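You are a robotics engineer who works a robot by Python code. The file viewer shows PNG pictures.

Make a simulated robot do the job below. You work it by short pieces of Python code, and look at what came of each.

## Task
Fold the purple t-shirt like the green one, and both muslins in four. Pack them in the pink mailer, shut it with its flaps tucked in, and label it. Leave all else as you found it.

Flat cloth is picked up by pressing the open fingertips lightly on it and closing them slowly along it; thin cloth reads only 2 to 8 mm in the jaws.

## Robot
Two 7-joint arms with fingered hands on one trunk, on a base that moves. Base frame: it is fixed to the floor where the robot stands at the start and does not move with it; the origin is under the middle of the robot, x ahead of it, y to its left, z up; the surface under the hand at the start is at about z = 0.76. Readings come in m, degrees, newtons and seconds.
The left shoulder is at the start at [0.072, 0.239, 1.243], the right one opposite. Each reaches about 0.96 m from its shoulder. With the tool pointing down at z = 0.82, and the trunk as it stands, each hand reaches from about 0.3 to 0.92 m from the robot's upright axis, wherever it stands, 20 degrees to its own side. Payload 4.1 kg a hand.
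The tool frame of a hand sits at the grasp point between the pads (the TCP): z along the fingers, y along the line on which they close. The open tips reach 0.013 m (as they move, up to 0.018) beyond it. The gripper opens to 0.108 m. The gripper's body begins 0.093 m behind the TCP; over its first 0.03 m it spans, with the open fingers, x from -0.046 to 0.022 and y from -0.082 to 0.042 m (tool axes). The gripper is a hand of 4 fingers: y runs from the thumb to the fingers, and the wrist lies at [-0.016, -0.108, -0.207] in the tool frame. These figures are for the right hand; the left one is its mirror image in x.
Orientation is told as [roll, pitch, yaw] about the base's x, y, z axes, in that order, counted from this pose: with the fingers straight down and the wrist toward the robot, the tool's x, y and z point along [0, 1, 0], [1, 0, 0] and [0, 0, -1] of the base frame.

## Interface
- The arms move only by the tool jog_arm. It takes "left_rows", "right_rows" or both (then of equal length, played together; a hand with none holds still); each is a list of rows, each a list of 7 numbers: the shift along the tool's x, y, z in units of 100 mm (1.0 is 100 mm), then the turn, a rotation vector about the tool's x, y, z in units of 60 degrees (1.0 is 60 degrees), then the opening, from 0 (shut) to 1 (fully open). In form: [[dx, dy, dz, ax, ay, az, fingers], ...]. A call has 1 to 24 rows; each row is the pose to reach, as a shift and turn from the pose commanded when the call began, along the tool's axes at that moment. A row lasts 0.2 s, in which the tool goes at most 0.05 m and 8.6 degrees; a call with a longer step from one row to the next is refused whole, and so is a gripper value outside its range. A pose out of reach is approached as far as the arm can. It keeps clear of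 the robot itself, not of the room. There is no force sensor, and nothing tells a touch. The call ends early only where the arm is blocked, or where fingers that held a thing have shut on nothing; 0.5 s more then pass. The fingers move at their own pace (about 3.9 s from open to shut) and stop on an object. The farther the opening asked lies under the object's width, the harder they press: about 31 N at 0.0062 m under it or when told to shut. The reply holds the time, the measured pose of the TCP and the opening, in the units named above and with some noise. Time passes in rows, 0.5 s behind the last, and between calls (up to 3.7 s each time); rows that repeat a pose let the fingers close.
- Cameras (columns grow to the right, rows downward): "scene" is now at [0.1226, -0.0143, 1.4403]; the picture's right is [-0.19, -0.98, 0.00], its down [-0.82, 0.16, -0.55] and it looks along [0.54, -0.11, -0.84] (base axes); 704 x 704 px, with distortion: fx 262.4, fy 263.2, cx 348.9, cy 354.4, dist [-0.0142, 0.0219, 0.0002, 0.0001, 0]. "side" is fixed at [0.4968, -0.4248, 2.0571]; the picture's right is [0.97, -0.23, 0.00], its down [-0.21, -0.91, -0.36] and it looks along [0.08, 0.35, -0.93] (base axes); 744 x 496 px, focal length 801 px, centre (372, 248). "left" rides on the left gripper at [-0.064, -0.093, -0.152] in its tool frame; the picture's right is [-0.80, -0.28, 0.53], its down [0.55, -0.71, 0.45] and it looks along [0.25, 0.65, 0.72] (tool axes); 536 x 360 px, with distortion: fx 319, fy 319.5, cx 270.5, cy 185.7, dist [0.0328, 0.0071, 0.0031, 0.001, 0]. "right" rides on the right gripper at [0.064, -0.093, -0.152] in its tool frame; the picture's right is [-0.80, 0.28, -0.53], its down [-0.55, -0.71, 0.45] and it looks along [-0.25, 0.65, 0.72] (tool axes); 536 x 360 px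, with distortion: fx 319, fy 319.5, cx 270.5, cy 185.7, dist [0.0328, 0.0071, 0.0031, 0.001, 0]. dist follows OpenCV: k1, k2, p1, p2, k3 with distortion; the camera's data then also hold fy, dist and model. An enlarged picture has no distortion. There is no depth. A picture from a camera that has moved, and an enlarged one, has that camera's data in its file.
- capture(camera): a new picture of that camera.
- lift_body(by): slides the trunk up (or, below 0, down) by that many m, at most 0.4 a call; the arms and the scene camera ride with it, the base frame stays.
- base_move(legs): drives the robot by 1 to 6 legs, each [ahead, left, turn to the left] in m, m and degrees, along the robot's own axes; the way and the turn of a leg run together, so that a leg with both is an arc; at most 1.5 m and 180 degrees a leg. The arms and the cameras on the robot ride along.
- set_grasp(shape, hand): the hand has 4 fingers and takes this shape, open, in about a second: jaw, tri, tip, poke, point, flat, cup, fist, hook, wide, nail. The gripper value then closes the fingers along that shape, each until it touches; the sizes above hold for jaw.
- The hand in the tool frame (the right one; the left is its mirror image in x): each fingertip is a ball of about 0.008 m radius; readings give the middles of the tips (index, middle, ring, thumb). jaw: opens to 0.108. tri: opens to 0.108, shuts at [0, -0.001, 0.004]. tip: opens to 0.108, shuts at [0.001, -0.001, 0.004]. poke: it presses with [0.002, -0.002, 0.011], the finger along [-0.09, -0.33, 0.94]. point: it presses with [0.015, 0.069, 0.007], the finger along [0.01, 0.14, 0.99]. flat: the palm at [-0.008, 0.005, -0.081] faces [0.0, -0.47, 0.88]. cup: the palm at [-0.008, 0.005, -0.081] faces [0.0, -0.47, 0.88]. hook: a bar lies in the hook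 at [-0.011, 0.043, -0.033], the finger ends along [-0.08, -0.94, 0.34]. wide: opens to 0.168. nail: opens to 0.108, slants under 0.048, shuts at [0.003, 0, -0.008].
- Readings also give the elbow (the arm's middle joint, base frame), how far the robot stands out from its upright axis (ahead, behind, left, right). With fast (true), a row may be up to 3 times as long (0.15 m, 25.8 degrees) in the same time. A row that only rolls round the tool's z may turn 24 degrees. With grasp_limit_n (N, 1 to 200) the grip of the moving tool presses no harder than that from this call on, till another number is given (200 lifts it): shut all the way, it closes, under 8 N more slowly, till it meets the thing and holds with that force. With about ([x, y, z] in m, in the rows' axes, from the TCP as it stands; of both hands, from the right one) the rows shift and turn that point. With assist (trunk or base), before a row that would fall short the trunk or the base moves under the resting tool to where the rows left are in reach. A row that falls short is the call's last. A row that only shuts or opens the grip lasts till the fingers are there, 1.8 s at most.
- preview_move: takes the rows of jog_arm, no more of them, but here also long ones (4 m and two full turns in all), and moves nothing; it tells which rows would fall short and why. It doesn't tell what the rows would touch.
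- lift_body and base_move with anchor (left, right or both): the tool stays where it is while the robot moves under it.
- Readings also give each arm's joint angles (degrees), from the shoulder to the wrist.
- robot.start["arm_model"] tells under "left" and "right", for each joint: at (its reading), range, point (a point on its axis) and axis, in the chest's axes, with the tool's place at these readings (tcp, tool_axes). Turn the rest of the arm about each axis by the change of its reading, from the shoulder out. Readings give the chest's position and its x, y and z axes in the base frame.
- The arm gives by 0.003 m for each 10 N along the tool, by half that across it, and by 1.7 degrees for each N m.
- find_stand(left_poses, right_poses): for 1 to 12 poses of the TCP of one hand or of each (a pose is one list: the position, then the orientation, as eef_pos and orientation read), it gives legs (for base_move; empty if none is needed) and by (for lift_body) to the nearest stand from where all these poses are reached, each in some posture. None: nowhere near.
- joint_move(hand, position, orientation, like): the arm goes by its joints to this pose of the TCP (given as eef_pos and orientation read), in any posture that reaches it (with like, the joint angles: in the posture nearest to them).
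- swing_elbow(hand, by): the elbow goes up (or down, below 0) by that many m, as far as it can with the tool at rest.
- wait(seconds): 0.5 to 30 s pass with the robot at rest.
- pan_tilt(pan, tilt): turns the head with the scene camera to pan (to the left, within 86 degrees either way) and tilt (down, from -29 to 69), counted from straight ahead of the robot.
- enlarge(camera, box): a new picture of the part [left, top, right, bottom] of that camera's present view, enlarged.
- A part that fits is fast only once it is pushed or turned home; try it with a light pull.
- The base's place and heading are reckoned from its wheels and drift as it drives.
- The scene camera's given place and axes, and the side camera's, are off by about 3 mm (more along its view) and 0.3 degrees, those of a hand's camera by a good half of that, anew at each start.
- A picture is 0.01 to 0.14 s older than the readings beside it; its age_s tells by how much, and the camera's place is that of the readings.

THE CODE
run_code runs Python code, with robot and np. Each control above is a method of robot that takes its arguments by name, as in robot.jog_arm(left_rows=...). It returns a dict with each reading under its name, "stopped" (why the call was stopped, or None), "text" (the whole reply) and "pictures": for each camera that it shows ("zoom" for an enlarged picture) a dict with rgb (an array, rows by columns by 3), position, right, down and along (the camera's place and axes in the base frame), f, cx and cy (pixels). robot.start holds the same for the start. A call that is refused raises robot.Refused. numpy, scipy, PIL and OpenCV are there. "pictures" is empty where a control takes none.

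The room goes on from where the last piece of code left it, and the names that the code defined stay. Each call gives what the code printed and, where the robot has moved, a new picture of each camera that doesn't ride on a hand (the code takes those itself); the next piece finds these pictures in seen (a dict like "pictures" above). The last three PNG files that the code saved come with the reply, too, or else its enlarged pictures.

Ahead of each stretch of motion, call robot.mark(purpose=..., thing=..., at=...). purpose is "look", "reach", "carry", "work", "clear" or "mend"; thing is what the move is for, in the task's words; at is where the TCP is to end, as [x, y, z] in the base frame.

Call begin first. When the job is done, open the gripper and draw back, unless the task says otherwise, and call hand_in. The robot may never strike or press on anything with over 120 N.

Request:
begin()

```text
The code runs in /workdir/runs/start0.
time_s: 0.0
left_eef_pos: [0.4633, 0.1492, 0.8886]
left_orientation: [0.0, 0.1, -0.1]
left_width: 0.1077
left_shape: jaw
left_fingertips: [[-0.0085, 0.0615, 0.0044], [0.0091, 0.0621, 0.0044], [0.028, 0.0618, -0.0008], [0.007, -0.0612, 0.0025]]
left_joint angles: [4.7, 5.9, -30.1, 135.5, -12.2, -104.3, 26.9]
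left_elbow: [0.13, 0.262, 0.864]
right_eef_pos: [0.4741, -0.2282, 0.9554]
right_orientation: [0.0, 0.0, 0.1]
right_width: 0.108
right_shape: jaw
right_fingertips: [[0.0086, 0.0605, 0.0037], [-0.0097, 0.0616, 0.0048], [-0.028, 0.0614, 0.0003], [-0.0063, -0.0608, 0.0018]]
right_joint angles: [12.7, 18.9, -19.0, 144.1, 7.1, -114.8, 31.4]
right_elbow: [0.188, -0.349, 0.893]
trunk travel left (down, up): [-0.75, 0.19]
robot x, y, heading: [-0.002, -0.0037, 0.0]
stands out: [0.56, 0.29, 0.34, 0.42]
chest position: [0.003, -0.0005, 1.2427]
chest axes: [[1.0, 0.0, -0.0024], [0.0, 1.0, 0.0004], [0.0024, -0.0004, 1.0]]
head pan, tilt: [-11.2, 56.6]
at 0 s; pictures: scene, side
```

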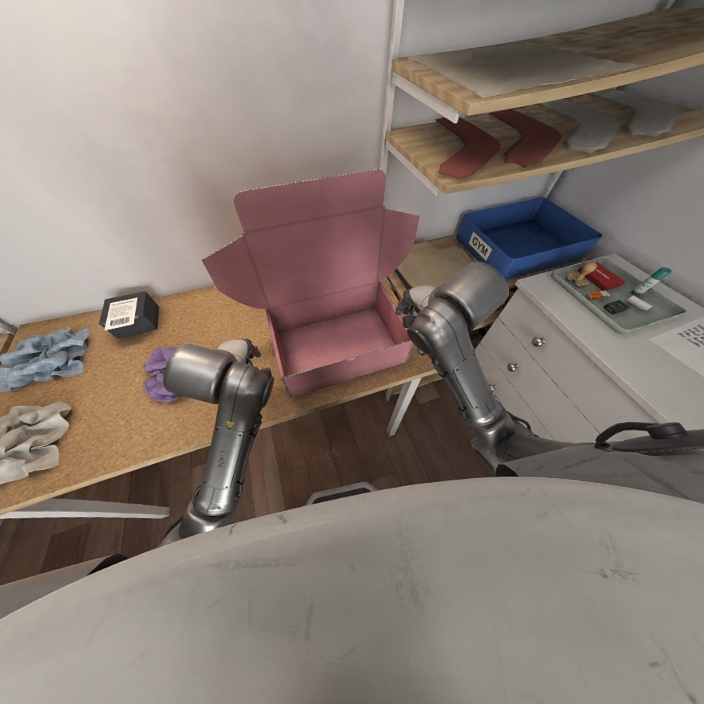

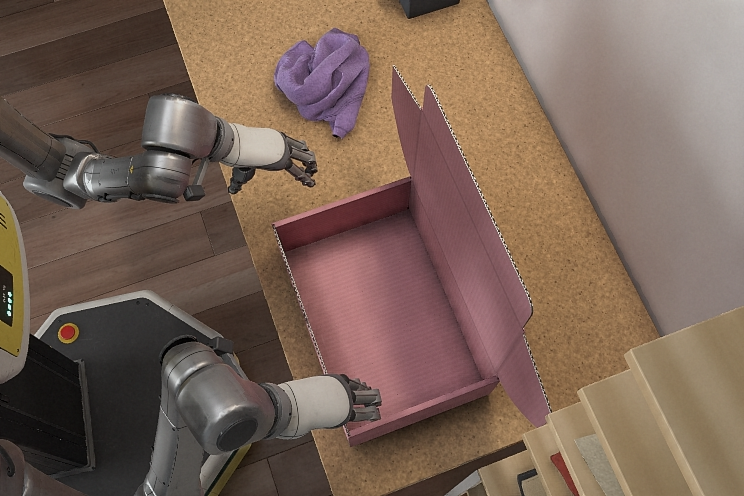

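```python
print(robot.start.keys())
for k,v in robot.start.items():
    if k not in('pictures','text'): print(k,v)
for k,p in robot.start['pictures'].items():
    print(k,{a:b for a,b in p.items() if a!='rgb'})
print([m for m in dir(robot) if not m.startswith('_')])
from PIL import Image
r=robot.enlarge(camera='scene',box=[0,270,240,510])
r=robot.enlarge(camera='scene',box=[180,150,460,430])
r=robot.enlarge(camera='scene',box=[400,0,704,400])
```

```text
dict_keys(['stopped', 'text', 'time_s', 'left_eef_pos', 'left_orientation', 'left_width', 'left_shape', 'left_fingertips', 'left_joint angles', 'left_elbow', 'right_eef_pos', 'right_orientation', 'right_width', 'right_shape', 'right_fingertips', 'right_joint angles', 'right_elbow', 'trunk travel left (down, up)', 'robot x, y, heading', 'stands out', 'chest position', 'chest axes', 'head pan, tilt', 'pictures', 'arm_model'])
stopped None
time_s 0.0
left_eef_pos [0.4633, 0.1492, 0.8886]
left_orientation [0.0, 0.1, -0.1]
left_width 0.1077
left_shape jaw
left_fingertips [[-0.0085, 0.0615, 0.0044], [0.0091, 0.0621, 0.0044], [0.028, 0.0618, -0.0008], [0.007, -0.0612, 0.0025]]
left_joint angles [4.7, 5.9, -30.1, 135.5, -12.2, -104.3, 26.9]
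left_elbow [0.13, 0.262, 0.864]
right_eef_pos [0.4741, -0.2282, 0.9554]
right_orientation [0.0, 0.0, 0.1]
right_width 0.108
right_shape jaw
right_fingertips [[0.0086, 0.0605, 0.0037], [-0.0097, 0.0616, 0.0048], [-0.028, 0.0614, 0.0003], [-0.0063, -0.0608, 0.0018]]
right_joint angles [12.7, 18.9, -19.0, 144.1, 7.1, -114.8, 31.4]
right_elbow [0.188, -0.349, 0.893]
trunk travel left (down, up) [-0.75, 0.19]
robot x, y, heading [-0.002, -0.0037, 0.0]
stands out [0.56, 0.29, 0.34, 0.42]
chest position [0.003, -0.0005, 1.2427]
chest axes [[1.0, 0.0, -0.0024], [0.0, 1.0, 0.0004], [0.0024, -0.0004, 1.0]]
head pan, tilt [-11.2, 56.6]
arm_model {'left': {'at': [4.72, 5.95, -30.14, 135.46, -12.17, -104.28, 26.86], 'range': [[-66.0, 170.0], [-23.0, 147.0], [-147.0, 147.0], [2.0, 144.0], [-164.0, 164.0], [-115.0, 115.0], [-172.0, 172.0]], 'point': [[0.067, 0.1662, 0.0004], [0.0688, 0.2397, 0.0004], [0.0783, 0.2515, -0.1134], [0.1275, 0.2625, -0.3785], [0.2056, 0.2068, -0.3241], [0.3503, 0.1666, -0.145], [0.3835, 0.1665, -0.1888]], 'axis': [[0.0007, -0.9555, -0.2951], [0.9964, -0.0243, 0.0811], [-0.0831, -0.1023, 0.9913], [-0.514, -0.8478, -0.1306], [-0.5396, 0.4379, -0.7191], [-0.3619, -0.8918, -0.2715], [-0.6037, 0.0023, 0.7972]], 'slides': [False, False, False, False, False, False, False], 'tcp': [0.459, 0.1499, -0.3516], 'tool_axes': [[0.0019, 1.0, -0.0014], [1.0, -0.0019, 0.0023], [0.0023, -0.0014, -1.0]]}, 'right': {'at': [12.73, 18.89, -19.04, 144.07, 7.06, -114.81, 31.39], 'range': [[-66.0, 170.0], [-23.0, 147.0], [-147.0, 147.0], [2.0, 144.0], [-164.0, 164.0], [-115.0, 115.0], [-172.0, 172.0]], 'point': [[0.067, -0.1651, 0.0005], [0.0718, -0.2386, 0.0011], [0.0973, -0.275, -0.1048], [0.1861, -0.3483, -0.3489], [0.252, -0.2946, -0.2787], [0.3605, -0.2438, -0.078], [0.3938, -0.2437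, -0.1218]], 'axis': [[-0.0007, -0.9552, 0.2959], [-0.9749, -0.0652, -0.2128], [0.2224, -0.317, -0.922], [0.311, -0.8732, 0.3752], [0.3621, 0.4739, 0.8027], [0.4167, -0.8526, 0.3154], [0.605, 0.0011, -0.7962]], 'slides': [False, False, False, False, False, False, False], 'tcp': [0.4695, -0.2274, -0.2845], 'tool_axes': [[-0.0023, 1.0, -0.0004], [1.0, 0.0023, 0.004], [0.004, -0.0004, -1.0]]}}
scene {'position': array([ 0.1226, -0.0143,  1.4403]), 'right': array([-1.937e-01, -9.811e-01,  1.000e-04]), 'down': array([-0.8201,  0.1619, -0.5489]), 'along': array([ 0.5385, -0.1064, -0.8359]), 'f': 262.4, 'cx': 348.9, 'cy': 354.4, 'fy': 263.2, 'dist': array([-0.0142,  0.0219,  0.0002,  0.0001,  0.    ]), 'model': 'radial', 'age_s': 0.042}
right {'position': array([ 0.3815, -0.1643,  1.1074]), 'right': array([ 0.2865, -0.7975,  0.531 ]), 'down': array([-0.7046, -0.551 , -0.4473]), 'along': array([ 0.6493, -0.246 , -0.7197]), 'f': 319.0, 'cx': 270.5, 'cy': 185.7, 'fy': 319.5, 'dist': array([0.0328, 0.0071, 0.0031, 0.001 , 0.    ]), 'model': 'radial', 'age_s': 0.045}
left {'position': array([0.3714, 0.0853, 1.041 ]), 'right': array([-0.2856, -0.7975, -0.5316]), 'down': array([-0.7067,  0.5499, -0.4453]), 'along': array([ 0.6474,  0.2484, -0.7205]), 'f': 319.0, 'cx': 270.5, 'cy': 185.7, 'fy': 319.5, 'dist': array([0.0328, 0.0071, 0.0031, 0.001 , 0.    ]), 'model': 'radial', 'age_s': 0.031}
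side {'position': array([ 0.4968, -0.4248,  2.0571]), 'right': array([ 0.9742, -0.2259,  0.    ]), 'down': array([-0.2111, -0.9105, -0.3556]), 'along': array([ 0.0803,  0.3464, -0.9347]), 'f': 801.0, 'cx': 372.0, 'cy': 248.0, 'age_s': 0.044}
['Refused', 'start']
at 0 s; pictures: 002_zoom.png, 003_zoom.png, 004_zoom.png
```

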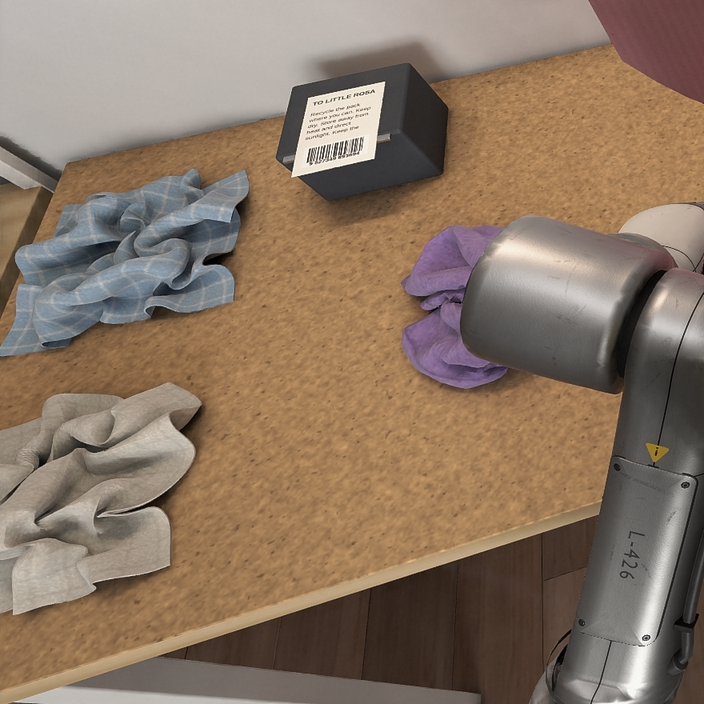

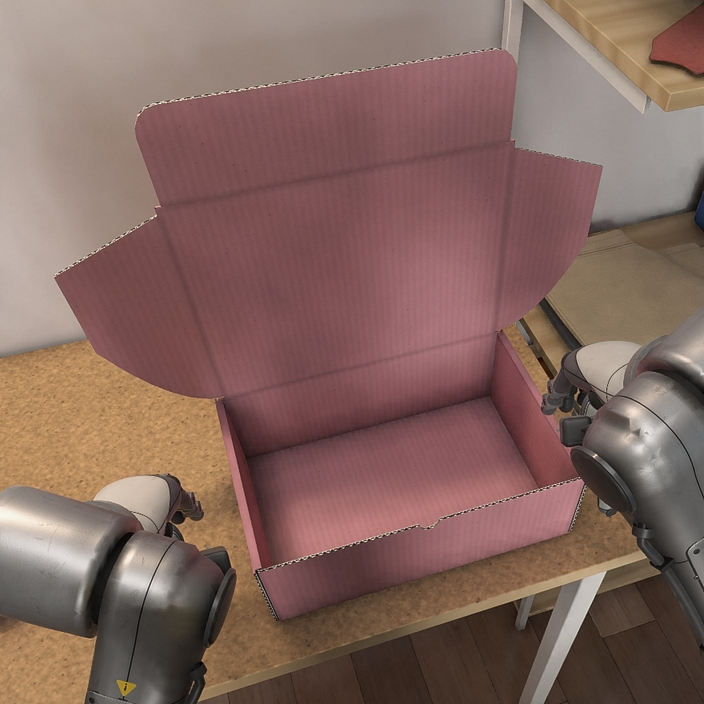

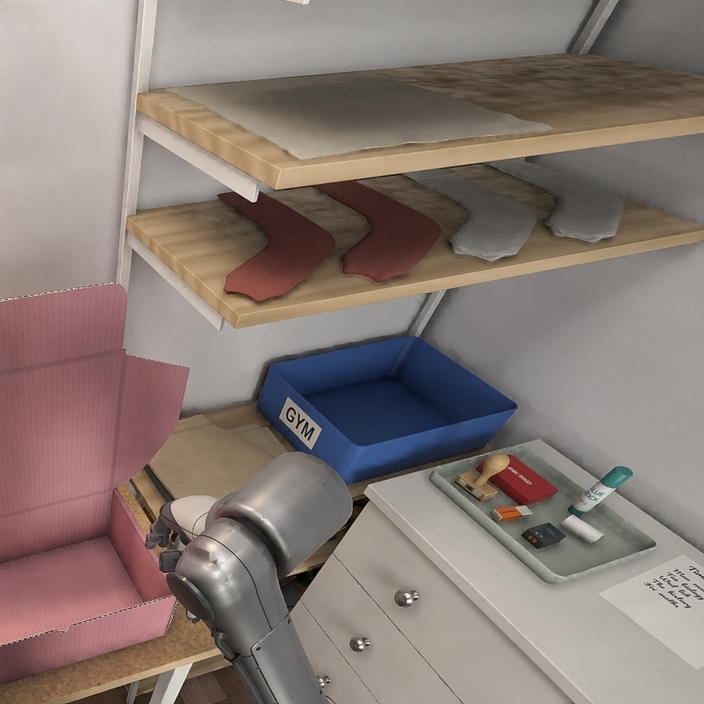

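```python
robot.mark(purpose='look',thing='green t-shirt and muslins',at=[0.4633,0.1492,0.8886])
r=robot.pan_tilt(pan=50,tilt=42)
print(r['text'])
```

```text
time_s: 1.7
left_eef_pos: [0.4632, 0.1491, 0.8889]
left_orientation: [0.0, 0.2, -0.1]
left_width: 0.1077
left_shape: jaw
left_fingertips: [[-0.0085, 0.0615, 0.0044], [0.0091, 0.0621, 0.0044], [0.028, 0.0618, -0.0008], [0.007, -0.0612, 0.0025]]
left_joint angles: [4.8, 5.9, -30.1, 135.5, -12.2, -104.4, 26.8]
left_elbow: [0.13, 0.262, 0.864]
right_eef_pos: [0.4742, -0.2284, 0.9555]
right_orientation: [0.0, 0.1, 0.1]
right_width: 0.108
right_shape: jaw
right_fingertips: [[0.0086, 0.0605, 0.0037], [-0.0097, 0.0616, 0.0048], [-0.028, 0.0614, 0.0003], [-0.0063, -0.0608, 0.0018]]
right_joint angles: [12.8, 18.9, -18.9, 144.1, 7.2, -114.9, 31.4]
right_elbow: [0.188, -0.349, 0.893]
trunk travel left (down, up): [-0.75, 0.19]
robot x, y, heading: [-0.002, -0.0037, 0.0]
stands out: [0.56, 0.29, 0.34, 0.42]
chest position: [0.003, -0.0005, 1.2427]
chest axes: [[1.0, 0.0, -0.0024], [0.0, 1.0, 0.0004], [0.0024, -0.0004, 1.0]]
head pan, tilt: [50.0, 42.0]
at 2 s; pictures: scene, side
```

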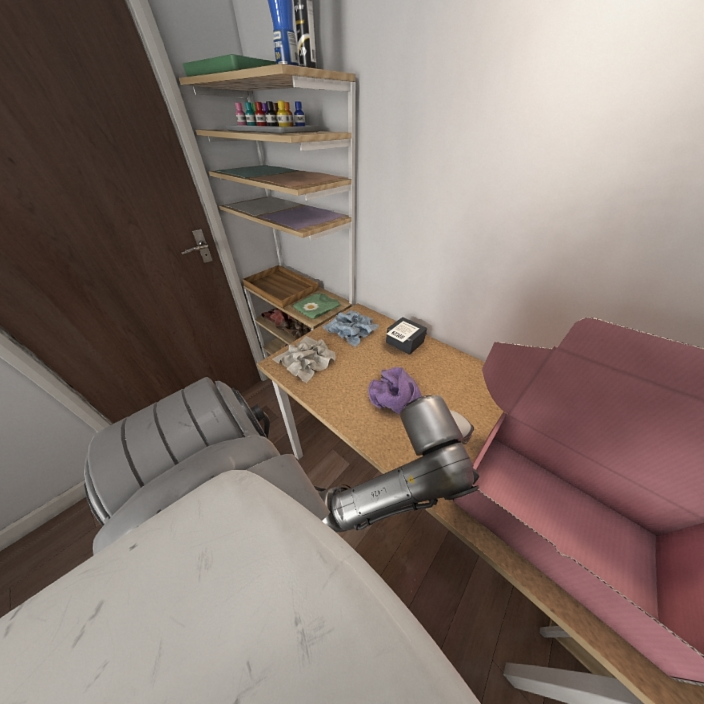

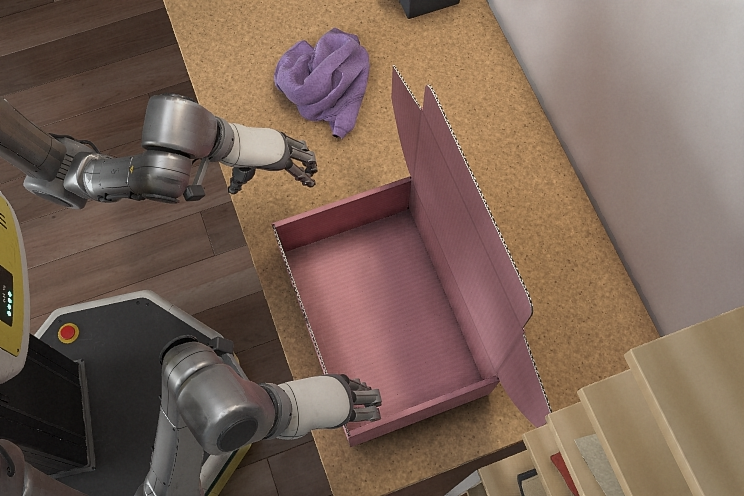

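```python
S0=seen['scene']
z1=robot.enlarge(camera='scene',box=[275,265,360,350])['pictures']['zoom']
z2=robot.enlarge(camera='scene',box=[250,270,440,460])['pictures']['zoom']
z3=robot.enlarge(camera='side',box=[250,10,400,150])['pictures']['zoom']
print({a:b for a,b in z1.items() if a!='rgb'}, z1['rgb'].shape)
```

```text
{'position': array([0.1072, 0.0635, 1.4601]), 'right': array([ 0.7664, -0.6423, -0.0021]), 'down': array([-0.4313, -0.5123, -0.7427]), 'along': array([ 0.4759,  0.5701, -0.6697]), 'f': 2168.8, 'cx': 611.8, 'cy': 739.3, 'age_s': 0.027} (704, 704, 3)
at 2 s; pictures: 007_zoom.png, 008_zoom.png, 009_zoom.png
```

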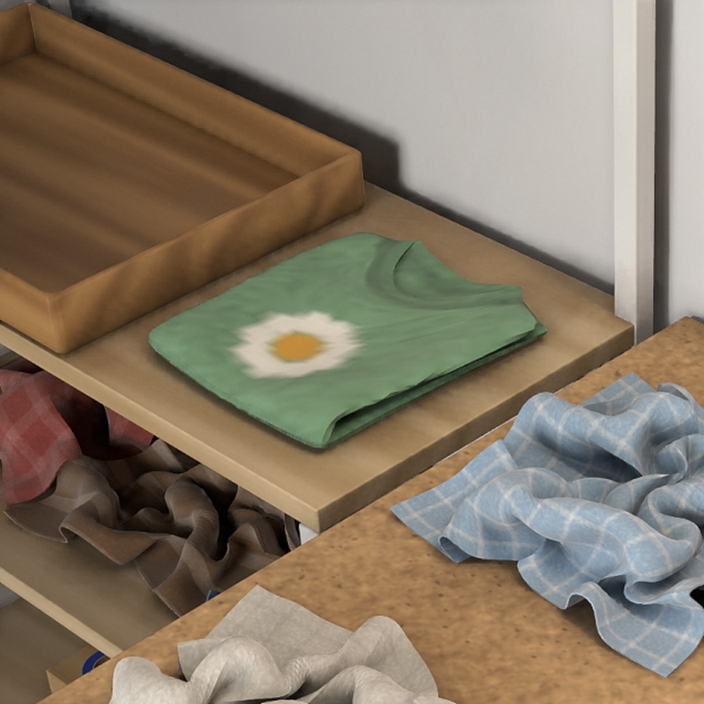

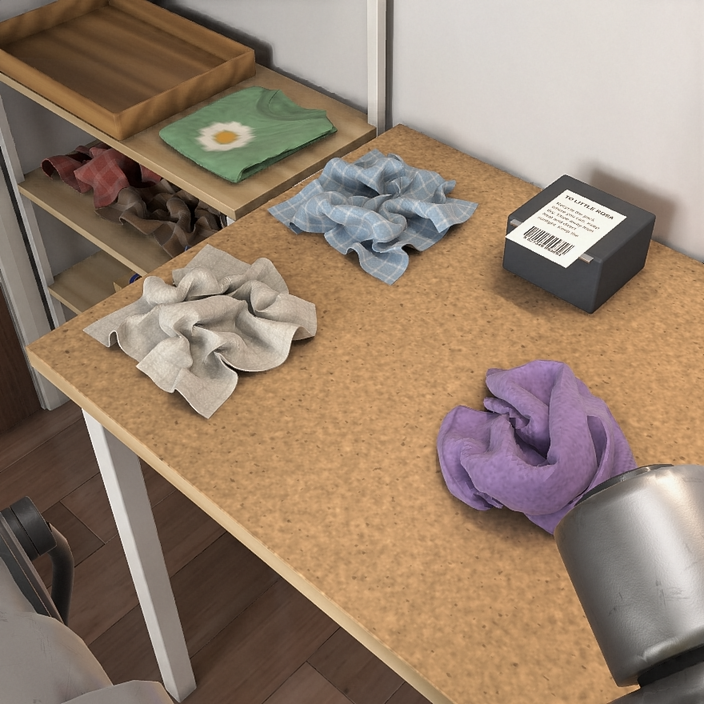

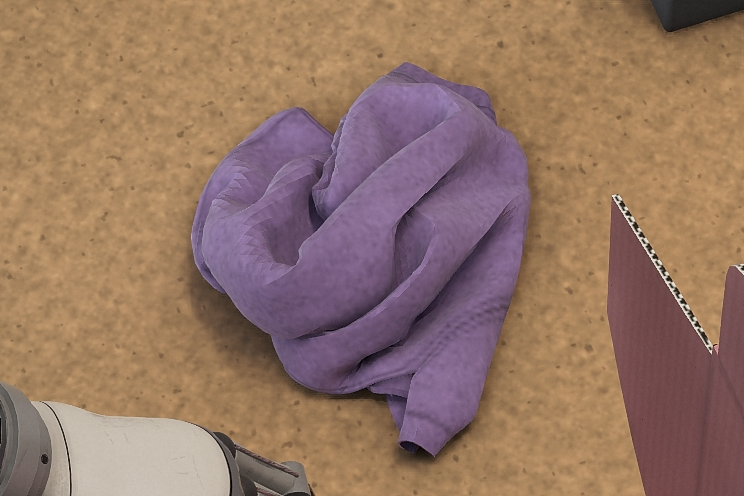

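```python
import cv2, numpy as np
from scipy.spatial.transform import Rotation as Rot, Slerp
from PIL import Image, ImageDraw
np.set_printoptions(precision=4,suppress=True)
def Kd(p):
    K=np.array([[p['f'],0,p['cx']],[0,p.get('fy',p['f']),p['cy']],[0,0,1.]])
    return K,np.array(p.get('dist',np.zeros(5)),float)
def Rc(p):
    M=np.array([p['right'],p['down'],p['along']],float).T
    U,_,V=np.linalg.svd(M); return U@V
def ray(p,uv):
    K,d=Kd(p)
    n=cv2.undistortPointsIter(np.array(uv,float).reshape(1,1,2),K,d,None,None,(cv2.TERM_CRITERIA_COUNT,50,1e-9)).ravel()
    v=Rc(p)@np.array([n[0],n[1],1]); return np.array(p['position'],float),v/np.linalg.norm(v)
def hit(p,uv,z=0.76,ax=2):
    o,v=ray(p,uv); return o+v*(z-o[ax])/v[ax]
def tri(*obs):
    A=np.zeros((3,3));b=np.zeros(3);rs=[]
    for p,uv in obs:
        o,v=ray(p,uv);M=np.eye(3)-np.outer(v,v);A+=M;b+=M@o;rs.append((o,M))
    X=np.linalg.solve(A,b)
    return X,max(np.linalg.norm(M@(X-o)) for o,M in rs)
def proj(p,X):
    X=np.array(X,float).reshape(-1,3);c=(X-p['position'])@Rc(p)
    x=c[:,0]/c[:,2];y=c[:,1]/c[:,2];K,d=Kd(p);r2=x*x+y*y
    k=1+d[0]*r2+d[1]*r2**2+d[4]*r2**3
    xd=x*k+2*d[2]*x*y+d[3]*(r2+2*x*x);yd=y*k+d[2]*(r2+2*y*y)+2*d[3]*x*y
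    o=np.stack([K[0,0]*xd+K[0,2],K[1,1]*yd+K[1,2]],1);o[c[:,2]<=0]=-1e4
    return o
def ortho(p,x0,x1,y0,y1,z=0.76,s=1000,name=None,grid=0.05):
    # up = +x, left = +y
    H=int((x1-x0)*s);W=int((y1-y0)*s)
    xs=x1-(np.arange(H)+.5)/s;ys=y1-(np.arange(W)+.5)/s
    X,Y=np.meshgrid(xs,ys,indexing='ij');P=np.stack([X,Y,np.full_like(X,z)],-1).reshape(-1,3)
    uv=proj(p,P).reshape(H,W,2).astype(np.float32)
    im=cv2.remap(np.ascontiguousarray(p['rgb']),uv[...,0],uv[...,1],cv2.INTER_CUBIC)
    if name:
        I=Image.fromarray(im);D=ImageDraw.Draw(I,'RGBA')
        for x in np.arange(np.ceil(x0/grid-1e-6)*grid,x1,grid):
            D.line([(0,(x1-x)*s),(W,(x1-x)*s)],fill=(255,255,255,60));D.text((2,(x1-x)*s-10),'%.2f'%x,fill=(255,255,0,255))
        for y in np.arange(np.ceil(y0/grid-1e-6)*grid,y1,grid):
            D.line([((y1-y)*s,0),((y1-y)*s,H)],fill=(255,255,255,60));D.text(((y1-y)*s+2,2),'%.2f'%y,fill=(255,255,0,255))
        I.save(name)
    return im
P0=robot.start['pictures']
ortho(z2,0.25,1.0,0.2,1.45,s=900,name='a.png')
ortho(P0['side'],0.25,1.05,-0.45,0.7,s=900,name='b.png')
print(tri((P0['side'],(276,225)),(P0['scene'],(282,378))))
print(tri((P0['side'],(349,437)),(P0['scene'],(412,341))))
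print(tri((P0['side'],(411,178)),(P0['scene'],(266,308))))
print(tri((P0['side'],(497,378)),(P0['scene'],(380,282))))
print(tri((P0['side'],(393,66)),(P0['scene'],(202,260))))
print(tri((P0['side'],(409,18)),(z2,(591,314))))
```

```text
(array([0.4573, 0.0895, 0.8651]), np.float64(0.0009091160480418261))
(array([ 0.5002, -0.2632,  0.8681]), np.float64(0.0006212583410622104))
(array([0.6879, 0.1179, 0.8784]), np.float64(0.0012811360447109808))
(array([ 0.731 , -0.2322,  0.8795]), np.float64(0.0015021827305796269))
(array([0.6756, 0.2118, 1.0651]), np.float64(0.000566289343873784))
(array([0.7853, 0.5016, 0.7639]), np.float64(0.0012921155446107848))
at 2 s; pictures: a.png, b.png
```

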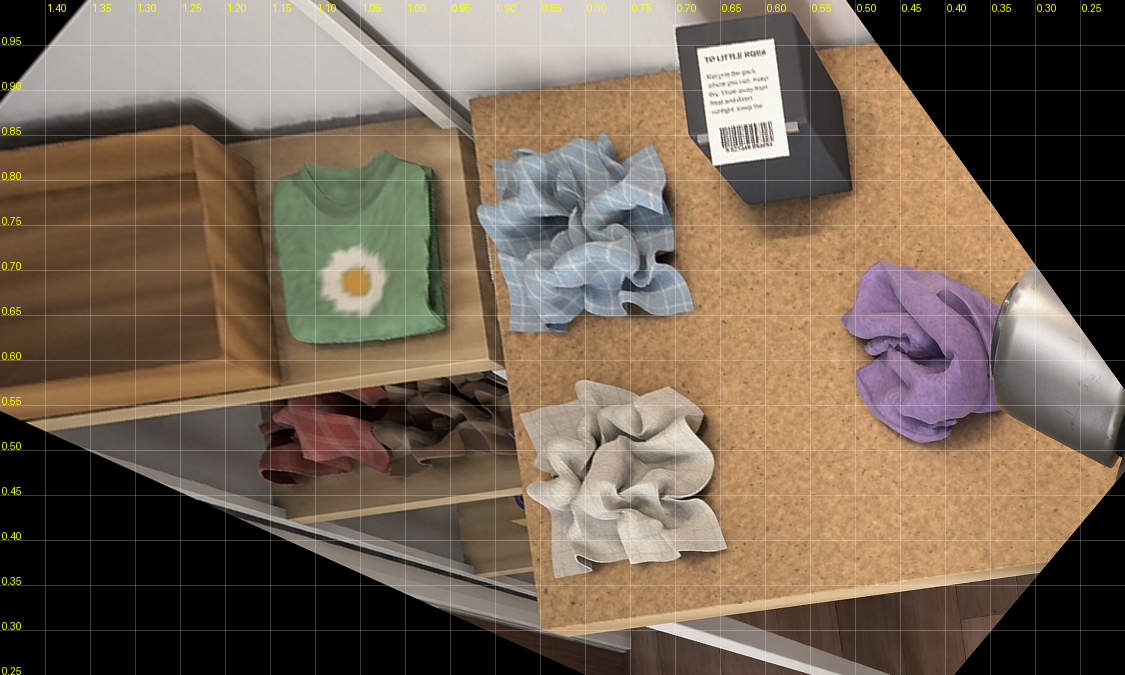

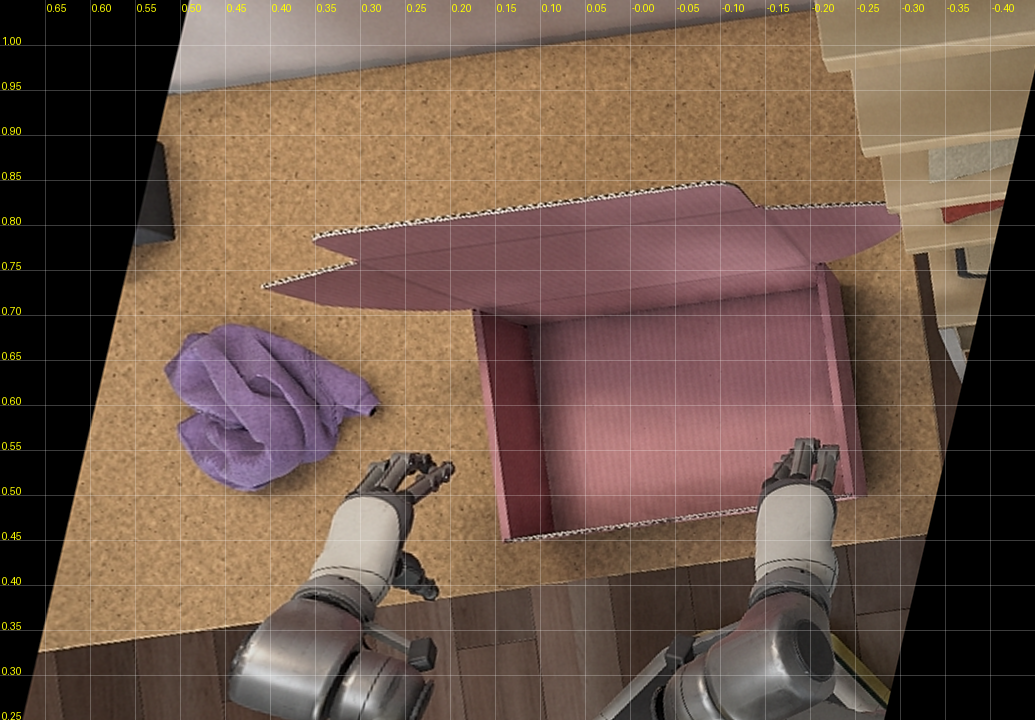

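```python
import datetime
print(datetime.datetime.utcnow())
zs=robot.enlarge(camera='scene',box=[360,358,426,424])['pictures']['zoom']
c=robot.capture(camera='left')['pictures']['left']; Image.fromarray(c['rgb']).save('l.png')
Image.fromarray(zs['rgb']).save('a.png')
zb=robot.enlarge(camera='side',box=[250,40,580,470])['pictures']['zoom'];Image.fromarray(zb['rgb']).save('b.png')
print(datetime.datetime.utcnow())
```

```text
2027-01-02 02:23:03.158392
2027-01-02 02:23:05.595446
at 2 s; pictures: l.png, a.png, b.png
```

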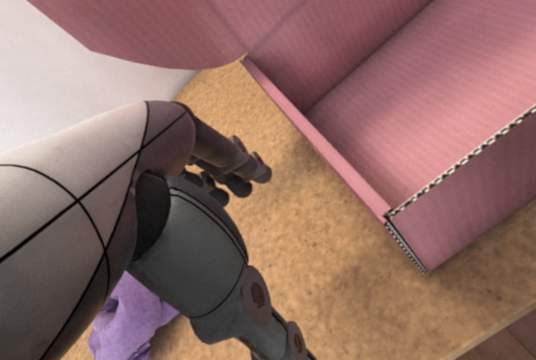

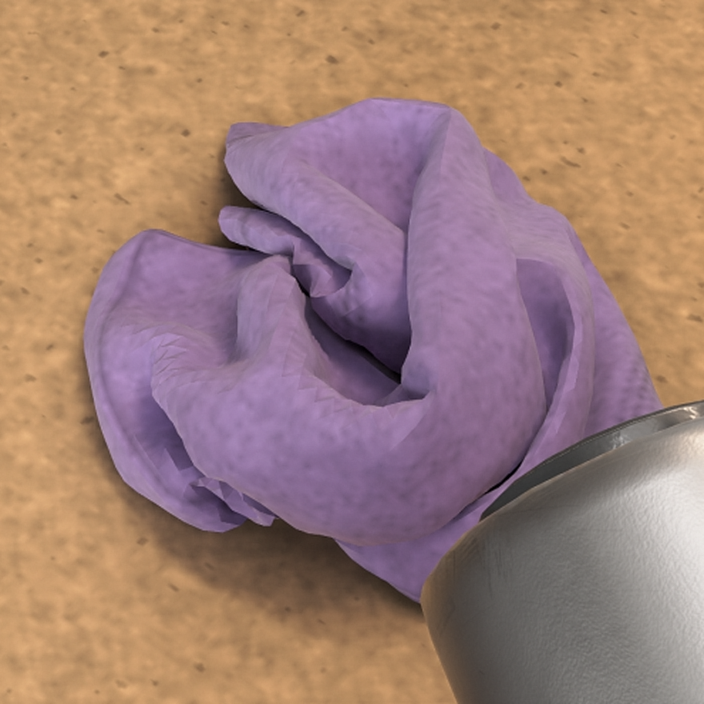

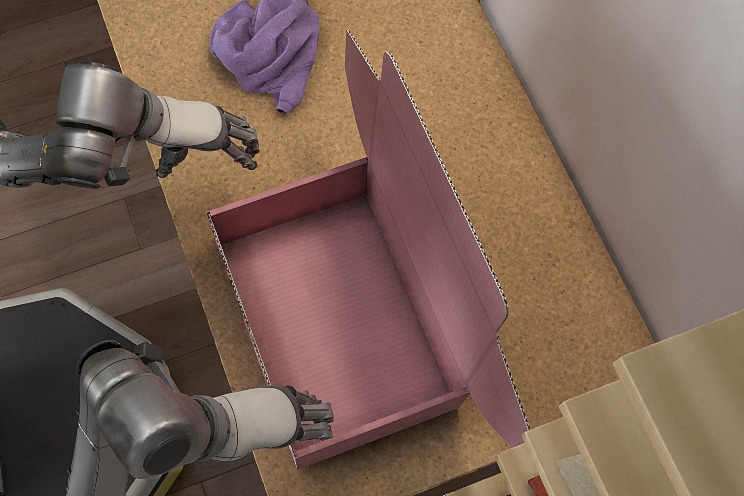

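```python
a=hit(P0['side'],(163,0));b=hit(P0['side'],(333,496));print(a,b,np.degrees(np.arctan2(b[0]-a[0],a[1]-b[1])))
lib='''
TH=np.radians(7.2)
RT=Rot.from_euler('z',TH).as_matrix()   # table -> base
R0=np.array([[0,1,0],[1,0,0],[0,0,-1.]]).T
def W(p): return RT@np.array(p,float)
def T(p): return RT.T@np.array(p,float)
def tp(p):
    q=dict(p)
    for k in('position','right','down','along'): q[k]=RT.T@np.array(p[k],float)
    return q
def ori(yaw=0,pitch=0,roll=0): return Rot.from_euler('xyz',[roll,pitch,yaw],degrees=True).as_matrix()@R0
def eul(R): return Rot.from_matrix(R@R0.T).as_euler('xyz',degrees=True)
def meas(r,h):
    o=r[h+'_orientation']; return T(r[h+'_eef_pos']),RT.T@ori(o[2],o[1],o[0])
cmd={};last={}
def sync(r,hands=('left','right')):
    last.update({k:v for k,v in r.items() if k!='pictures'})
    for h in hands:
        p,R=meas(r,h); g=cmd[h][2] if h in cmd else 1.0
        cmd[h]=[p,R,g]
def show(r=None):
    r=r or last
    for h in('left','right'):
        p,R=meas(r,h)
        print(h,'p',p,'rpy',eul(R).round(1),'err_mm',((p-cmd[h][0])*1000).round(1),'w',r[h+'_width'],'q',r[h+'_joint angles'])
    if r.get('stopped'): print('STOPPED',r['stopped'])
def cap(c): return tp(robot.capture(camera=c)['pictures'][c])
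def zoom(c,box): return tp(robot.enlarge(camera=c,box=[int(x) for x in box])['pictures']['zoom'])
def zoomat(c,X,half):
    p=cap(c);uv=proj(p,X)[0];d=(np.array(X)-p['position'])@p['along'];h=half/d*p['f']
    Hh,Ww=p['rgb'].shape[:2];hx=h*Ww/Hh
    hx=min(hx,Ww/2);h=min(h,Hh/2)
    u=np.clip(uv[0],hx,Ww-hx);v=np.clip(uv[1],h,Hh-h)
    return zoom(c,[u-hx,v-h,u+hx,v+h])
def save(p,n,k=1):
    I=Image.fromarray(p['rgb'])
    if k!=1: I=I.resize((int(I.width*k),int(I.height*k)),Image.LANCZOS)
    I.save(n)
def mark(purpose,thing,at): robot.mark(purpose=purpose,thing=thing,at=[float(x) for x in W(at)])
def rows_of(h,poses):
    p0,Ra,_=cmd[h];rows=[]
    for p,R,g in poses:
        rows.append([float(x) for x in (*(Ra.T@(p-p0)*10),*(Rot.from_matrix(Ra.T@R).as_rotvec()*180/np.pi/60),min(1,max(0,g)))])
    return rows
def fill(h,wps):
    cur=cmd[h];out=[(cur[0].copy(),cur[1],cur[2])]
    for w in wps:
        w=list(w)+[None]*(3-len(w));pr=out[-1]
        out.append((pr[0] if w[0] is None else np.array(w[0],float),pr[1] if w[1] is None else w[1],pr[2] if w[2] is None else w[2]))
    return out
def plan(left=None,right=None,v=0.035,w=7.0,smooth=True):
    # waypoints (p,R,g); both hands pass their waypoints together; eased ends, rounded corners
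    H={h:fill(h,x) for h,x in(('left',left),('right',right)) if x}
    n=max(len(x) for x in H.values())
    for h in H:
        while len(H[h])<n: H[h].append(H[h][-1])
    vs=np.broadcast_to(v,n-1);d=[]
    for i in range(n-1):
        d.append(max(0.3,max(max(np.linalg.norm(x[i+1][0]-x[i][0])/vs[i],np.degrees(Rot.from_matrix(x[i][1].T@x[i+1][1]).magnitude())/w) for x in H.values())))
    S=np.r_[0,np.cumsum(d)];L=S[-1]
    N=int(np.ceil(L))+(2 if L>3 and smooth else 0)
    wt=np.ones(N)
    if L>3 and smooth: wt[0]=wt[-1]=0.35;wt[1]=wt[-2]=0.75
    s=np.cumsum(wt)/wt.sum()*L;out={}
    for h,x in H.items():
        P=np.array([a[0] for a in x]);G=np.array([a[2] for a in x]);sl=Slerp(S,Rot.from_matrix([a[1] for a in x]))
        f=lambda t:np.array([np.interp(t,S,P[:,k]) for k in range(3)])
        o=[]
        for t in s:
            t=min(t,L);e=min(0.8,t,L-t) if smooth else 0
            o.append(((f(t-e)+2*f(t)+f(t+e))/4,sl(t).as_matrix(),float(np.interp(t,S,G))))
        out[h]=o
    return out
def play(pl,quiet=False,**kw):
    N=len(next(iter(pl.values())));k=int(np.ceil(N/24));cuts=np.linspace(0,N,k+1).round().astype(int)
    for a,b in zip(cuts[:-1],cuts[1:]):
        r=robot.jog_arm(**{h+'_rows':rows_of(h,pl[h][a:b]) for h in pl},**kw)
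        last.update({k:v for k,v in r.items() if k!='pictures'})
        for h in pl: cmd[h]=[pl[h][b-1][0].copy(),pl[h][b-1][1],pl[h][b-1][2]]
        if r['stopped'] or max(np.linalg.norm(meas(r,h)[0]-cmd[h][0]) for h in pl)>0.02:
            print('PROBLEM',r['stopped']);print(r['text']);show(r);sync(r,tuple(pl));raise RuntimeError('stopped')
    if not quiet: show(r)
    return r
def go(left=None,right=None,v=0.035,w=7.0,quiet=False,smooth=True,**kw): return play(plan(left,right,v,w,smooth),quiet,**kw)
def prev(pl):
    N=len(next(iter(pl.values())));idx=np.unique(np.linspace(0,N-1,min(N,24)).round().astype(int))
    r=robot.preview_move(**{h+'_rows':rows_of(h,[pl[h][i] for i in idx]) for h in pl})
    print(r['text'])
'''
open('lib.py','w').write(lib);exec(lib)
sync(r if 'left_eef_pos' in r else robot.start);show()
AM=robot.start['arm_model']
def fk(h,q,full=False):
    m=AM[h];R=np.eye(3);t=np.zeros(3);pts=[];axs=[]
    for i in range(7):
        a=np.array(m['axis'][i]);p=np.array(m['point'][i])
        pts.append(R@p+t);axs.append(R@a)
        Ri=Rot.from_rotvec(a*np.radians(q[i]-m['at'][i])).as_matrix()
        t=t+R@(p-Ri@p);R=R@Ri
    o=(R@np.array(m['tcp'])+t,R@np.array(m['tool_axes']).T)
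    return o+(pts,axs) if full else o
from scipy.optimize import least_squares
def ik(h,p,R,q0,chest,heading=0):
    Rh=Rot.from_euler('z',heading,degrees=True).as_matrix()
    pc=Rh.T@(np.array(p)-chest);Rcc=Rh.T@R;rg=np.array(AM[h]['range'])
    q0=np.clip(q0,rg[:,0]+1.01,rg[:,1]-1.01)
    def f(q):
        a,b=fk(h,q);return np.r_[(a-pc)*1000,Rot.from_matrix(b@Rcc.T).as_rotvec()*200,(q-q0)*0.01]
    s=least_squares(f,q0,bounds=(rg[:,0]+1,rg[:,1]-1),max_nfev=60)
    return s.x,np.linalg.norm(s.fun[:6])
for cz in(1.24,1.33,1.42):
  for u in(0.45,0.6,0.8,0.95):
    print(cz,u,[ (yaw,int(ik('left',[u,0.15,0.775],ori(yaw),np.array(last['left_joint angles']),np.array([0,0,cz]))[1])) for yaw in(-135,-90,-60,-30,0,30,60,90)])
```

```text
[0.3261 0.6563 0.76  ] [ 0.4565 -0.3311  0.76  ] 7.521389350412442
left p [0.4782 0.0899 0.8889] rpy [-0.   0.2 -7.3] err_mm [0. 0. 0.] w 0.1077 q [4.8, 5.9, -30.1, 135.5, -12.2, -104.4, 26.8]
right p [ 0.4418 -0.286   0.9555] rpy [ 0.   0.1 -7.1] err_mm [0. 0. 0.] w 0.108 q [12.8, 18.9, -18.9, 144.1, 7.2, -114.9, 31.4]
1.24 0.45 [(-135, 0), (-90, 0), (-60, 0), (-30, 0), (0, 0), (30, 0), (60, 0), (90, 0)]
1.24 0.6 [(-135, 0), (-90, 0), (-60, 0), (-30, 0), (0, 0), (30, 0), (60, 0), (90, 0)]
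1.24 0.8 [(-135, 76), (-90, 33), (-60, 0), (-30, 0), (0, 0), (30, 0), (60, 0), (90, 29)]
1.24 0.95 [(-135, 173), (-90, 132), (-60, 101), (-30, 74), (0, 63), (30, 71), (60, 95), (90, 126)]
1.33 0.45 [(-135, 0), (-90, 0), (-60, 0), (-30, 0), (0, 0), (30, 0), (60, 0), (90, 0)]
1.33 0.6 [(-135, 0), (-90, 0), (-60, 0), (-30, 0), (0, 0), (30, 0), (60, 0), (90, 0)]
1.33 0.8 [(-135, 99), (-90, 59), (-60, 26), (-30, 0), (0, 0), (30, 0), (60, 22), (90, 55)]
1.33 0.95 [(-135, 196), (-90, 159), (-60, 130), (-30, 107), (0, 97), (30, 104), (60, 125), (90, 153)]
1.42 0.45 [(-135, 0), (-90, 0), (-60, 0), (-30, 0), (0, 0), (30, 0), (60, 0), (90, 0)]
1.42 0.6 [(-135, 15), (-90, 0), (-60, 0), (-30, 0), (0, 0), (30, 0), (60, 0), (90, 0)]
1.42 0.8 [(-135, 129), (-90, 92), (-60, 63), (-30, 37), (0, 27), (30, 36), (60, 60), (90, 89)]
1.42 0.95 [(-135, 226), (-90, 193), (-60, 168), (-30, 149), (0, 143), (30, 147), (60, 164), (90, 188)]
at 2 s; pictures: none, as the robot has not moved
```

```python
mark('reach','purple t-shirt',[0.514,0.105,0.955])
r=robot.base_move(legs=[[0.0214,0.335,7.2]]);sync(r)
r=robot.pan_tilt(pan=0,tilt=54);sync(r);show()
print(r['robot x, y, heading'],T(r['chest position']))
z=zoomat('scene',[0.66,0.34,0.78],0.15);save(z,'a.png')
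z2s=zoomat('side',[0.66,0.34,0.78],0.13);save(z2s,'b.png')
zg=zoomat('scene',[0.85,0.96,0.76],0.13);save(zg,'c.png')
```

```text
left p [0.5004 0.4847 0.8889] rpy [0.  0.2 0.8] err_mm [0. 0. 0.] w 0.1077 q [4.8, 5.9, -30.1, 135.5, -12.2, -104.4, 26.8]
right p [0.517  0.1074 0.9555] rpy [0.1 0.1 1. ] err_mm [0. 0. 0.] w 0.108 q [12.8, 18.9, -18.9, 144.1, 7.2, -114.9, 31.4]
[-0.0029, 0.3302, 8.0] [0.0425 0.3283 1.2427]
at 6 s; pictures: scene, side, a.png, b.png, c.png
```

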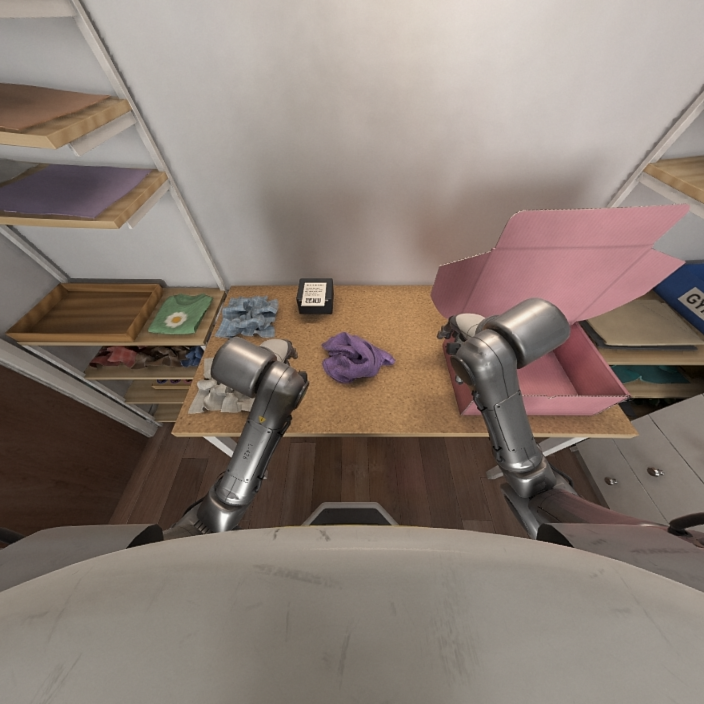

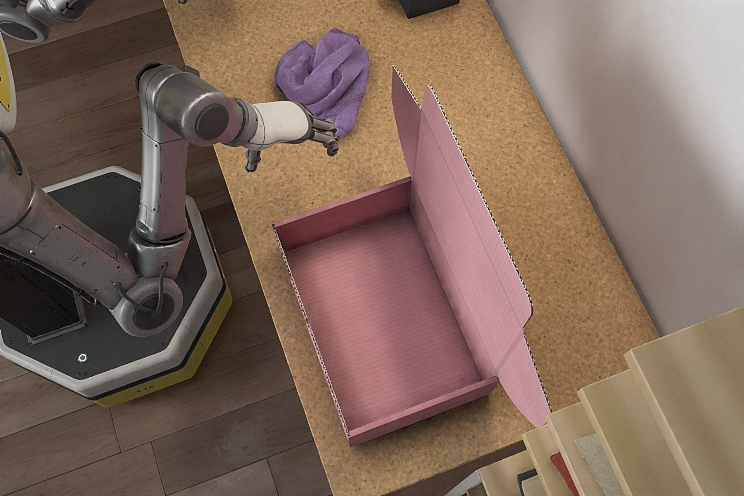

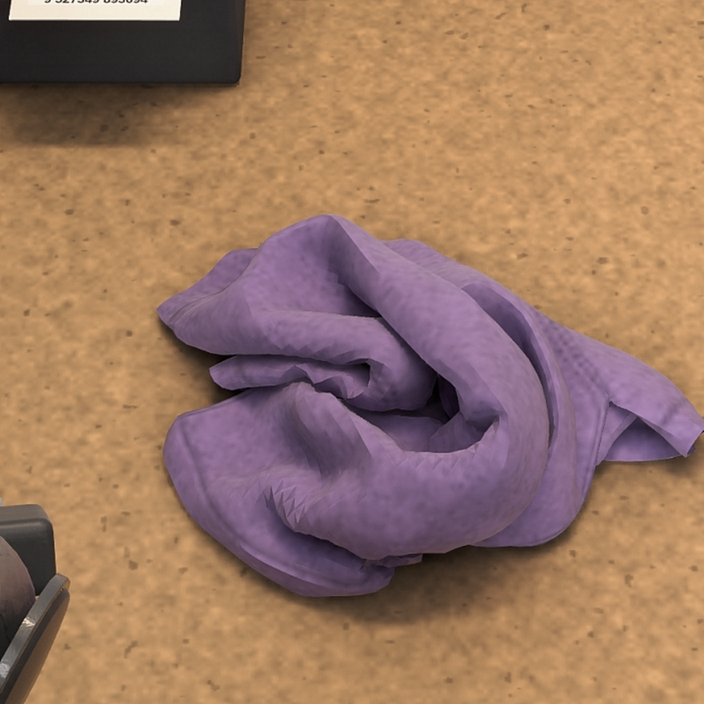

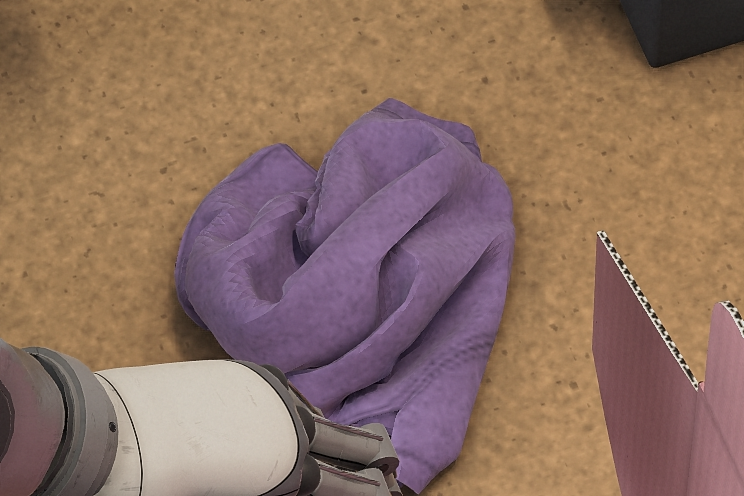

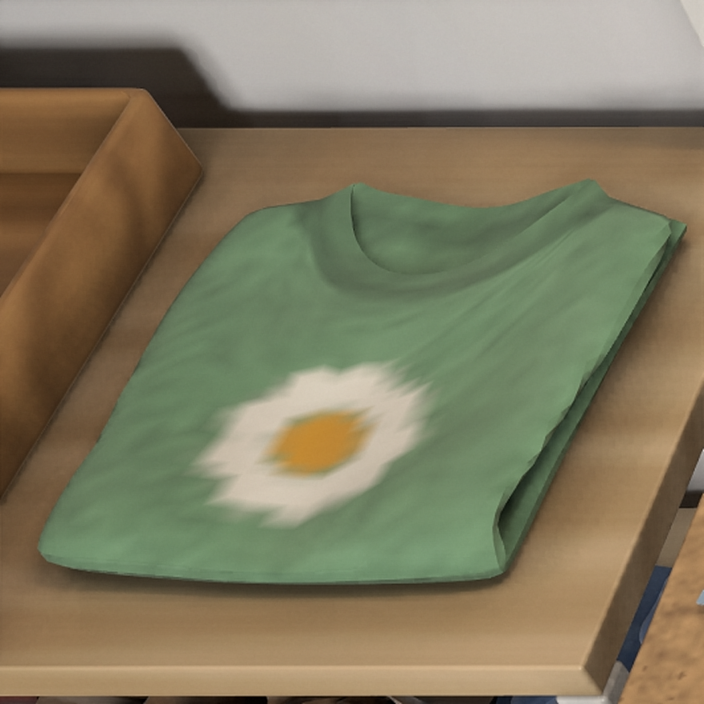

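```python
Z1=tp(z1)
for a,b in[((326,447),(503,575)),((150,340),(40,550)),((416,241),(356,183)),((520,288),(596,180)),((547,333),(686,228)),((294,346),(320,443))]:
    print(tri((Z1,a),(zg,b)))
def match(pa,pb,u,v,z=0.76,h=0.03,s=2000):
    A=cv2.cvtColor(ortho(pa,u-h,u+h,v-h,v+h,z,s),cv2.COLOR_RGB2GRAY).astype(np.float32)
    m=0.02
    B=cv2.cvtColor(ortho(pb,u-h-m,u+h+m,v-h-m,v+h+m,z,s),cv2.COLOR_RGB2GRAY).astype(np.float32)
    f=lambda x:cv2.GaussianBlur(x,(0,0),1.5)-cv2.GaussianBlur(x,(0,0),10)
    C=cv2.matchTemplate(f(B),f(A),cv2.TM_CCOEFF_NORMED);_,mx,_,l=cv2.minMaxLoc(C)
    return round(mx,2),np.array([m-l[1]/s,m-l[0]/s])
zz=zoomat('scene',[0.7,0.34,0.76],0.27)
sd=cap('side')
for u,v in[(0.8,0.3),(0.48,0.33),(0.78,0.22),(0.6,0.5),(0.72,0.5)]:
    print(u,v,'new vs old scene',match(zz,tp(z2),u,v),'vs side',match(zz,sd,u,v))
zs=zoomat('scene',[0.65,0.25,0.77],0.08);save(zs,'a.png')
c=cap('right');save(c,'b.png',2)
c2=cap('left');save(c2,'c.png',2)
```

```text
(array([0.7587, 0.8765, 0.749 ]), np.float64(0.004207143132730622))
(array([0.7646, 1.0432, 0.7496]), np.float64(0.002065478017730918))
(array([0.9475, 0.9985, 0.7589]), np.float64(0.002318699662664216))
(array([0.9437, 0.9001, 0.765 ]), np.float64(0.002363911754753885))
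(array([0.9339, 0.868 , 0.7501]), np.float64(0.002726156242822088))
(array([0.801 , 0.9486, 0.7679]), np.float64(0.002605656523709598))
0.8 0.3 new vs old scene (0.96, array([ 0.004 , -0.0015])) vs side (0.32, array([0.001 , 0.0015]))
0.48 0.33 new vs old scene (0.98, array([0.003, 0.   ])) vs side (0.16, array([0.0025, 0.0035]))
0.78 0.22 new vs old scene (0.14, array([ 0.001 , -0.0195])) vs side (0.17, array([-0.02 ,  0.016]))
0.6 0.5 new vs old scene (0.19, array([ 0.004 , -0.0005])) vs side (0.2, array([-0.0005,  0.013 ]))
0.72 0.5 new vs old scene (0.69, array([ 0.0045, -0.001 ])) vs side (0.2, array([0.003, 0.001]))
at 6 s; pictures: a.png, b.png, c.png
```

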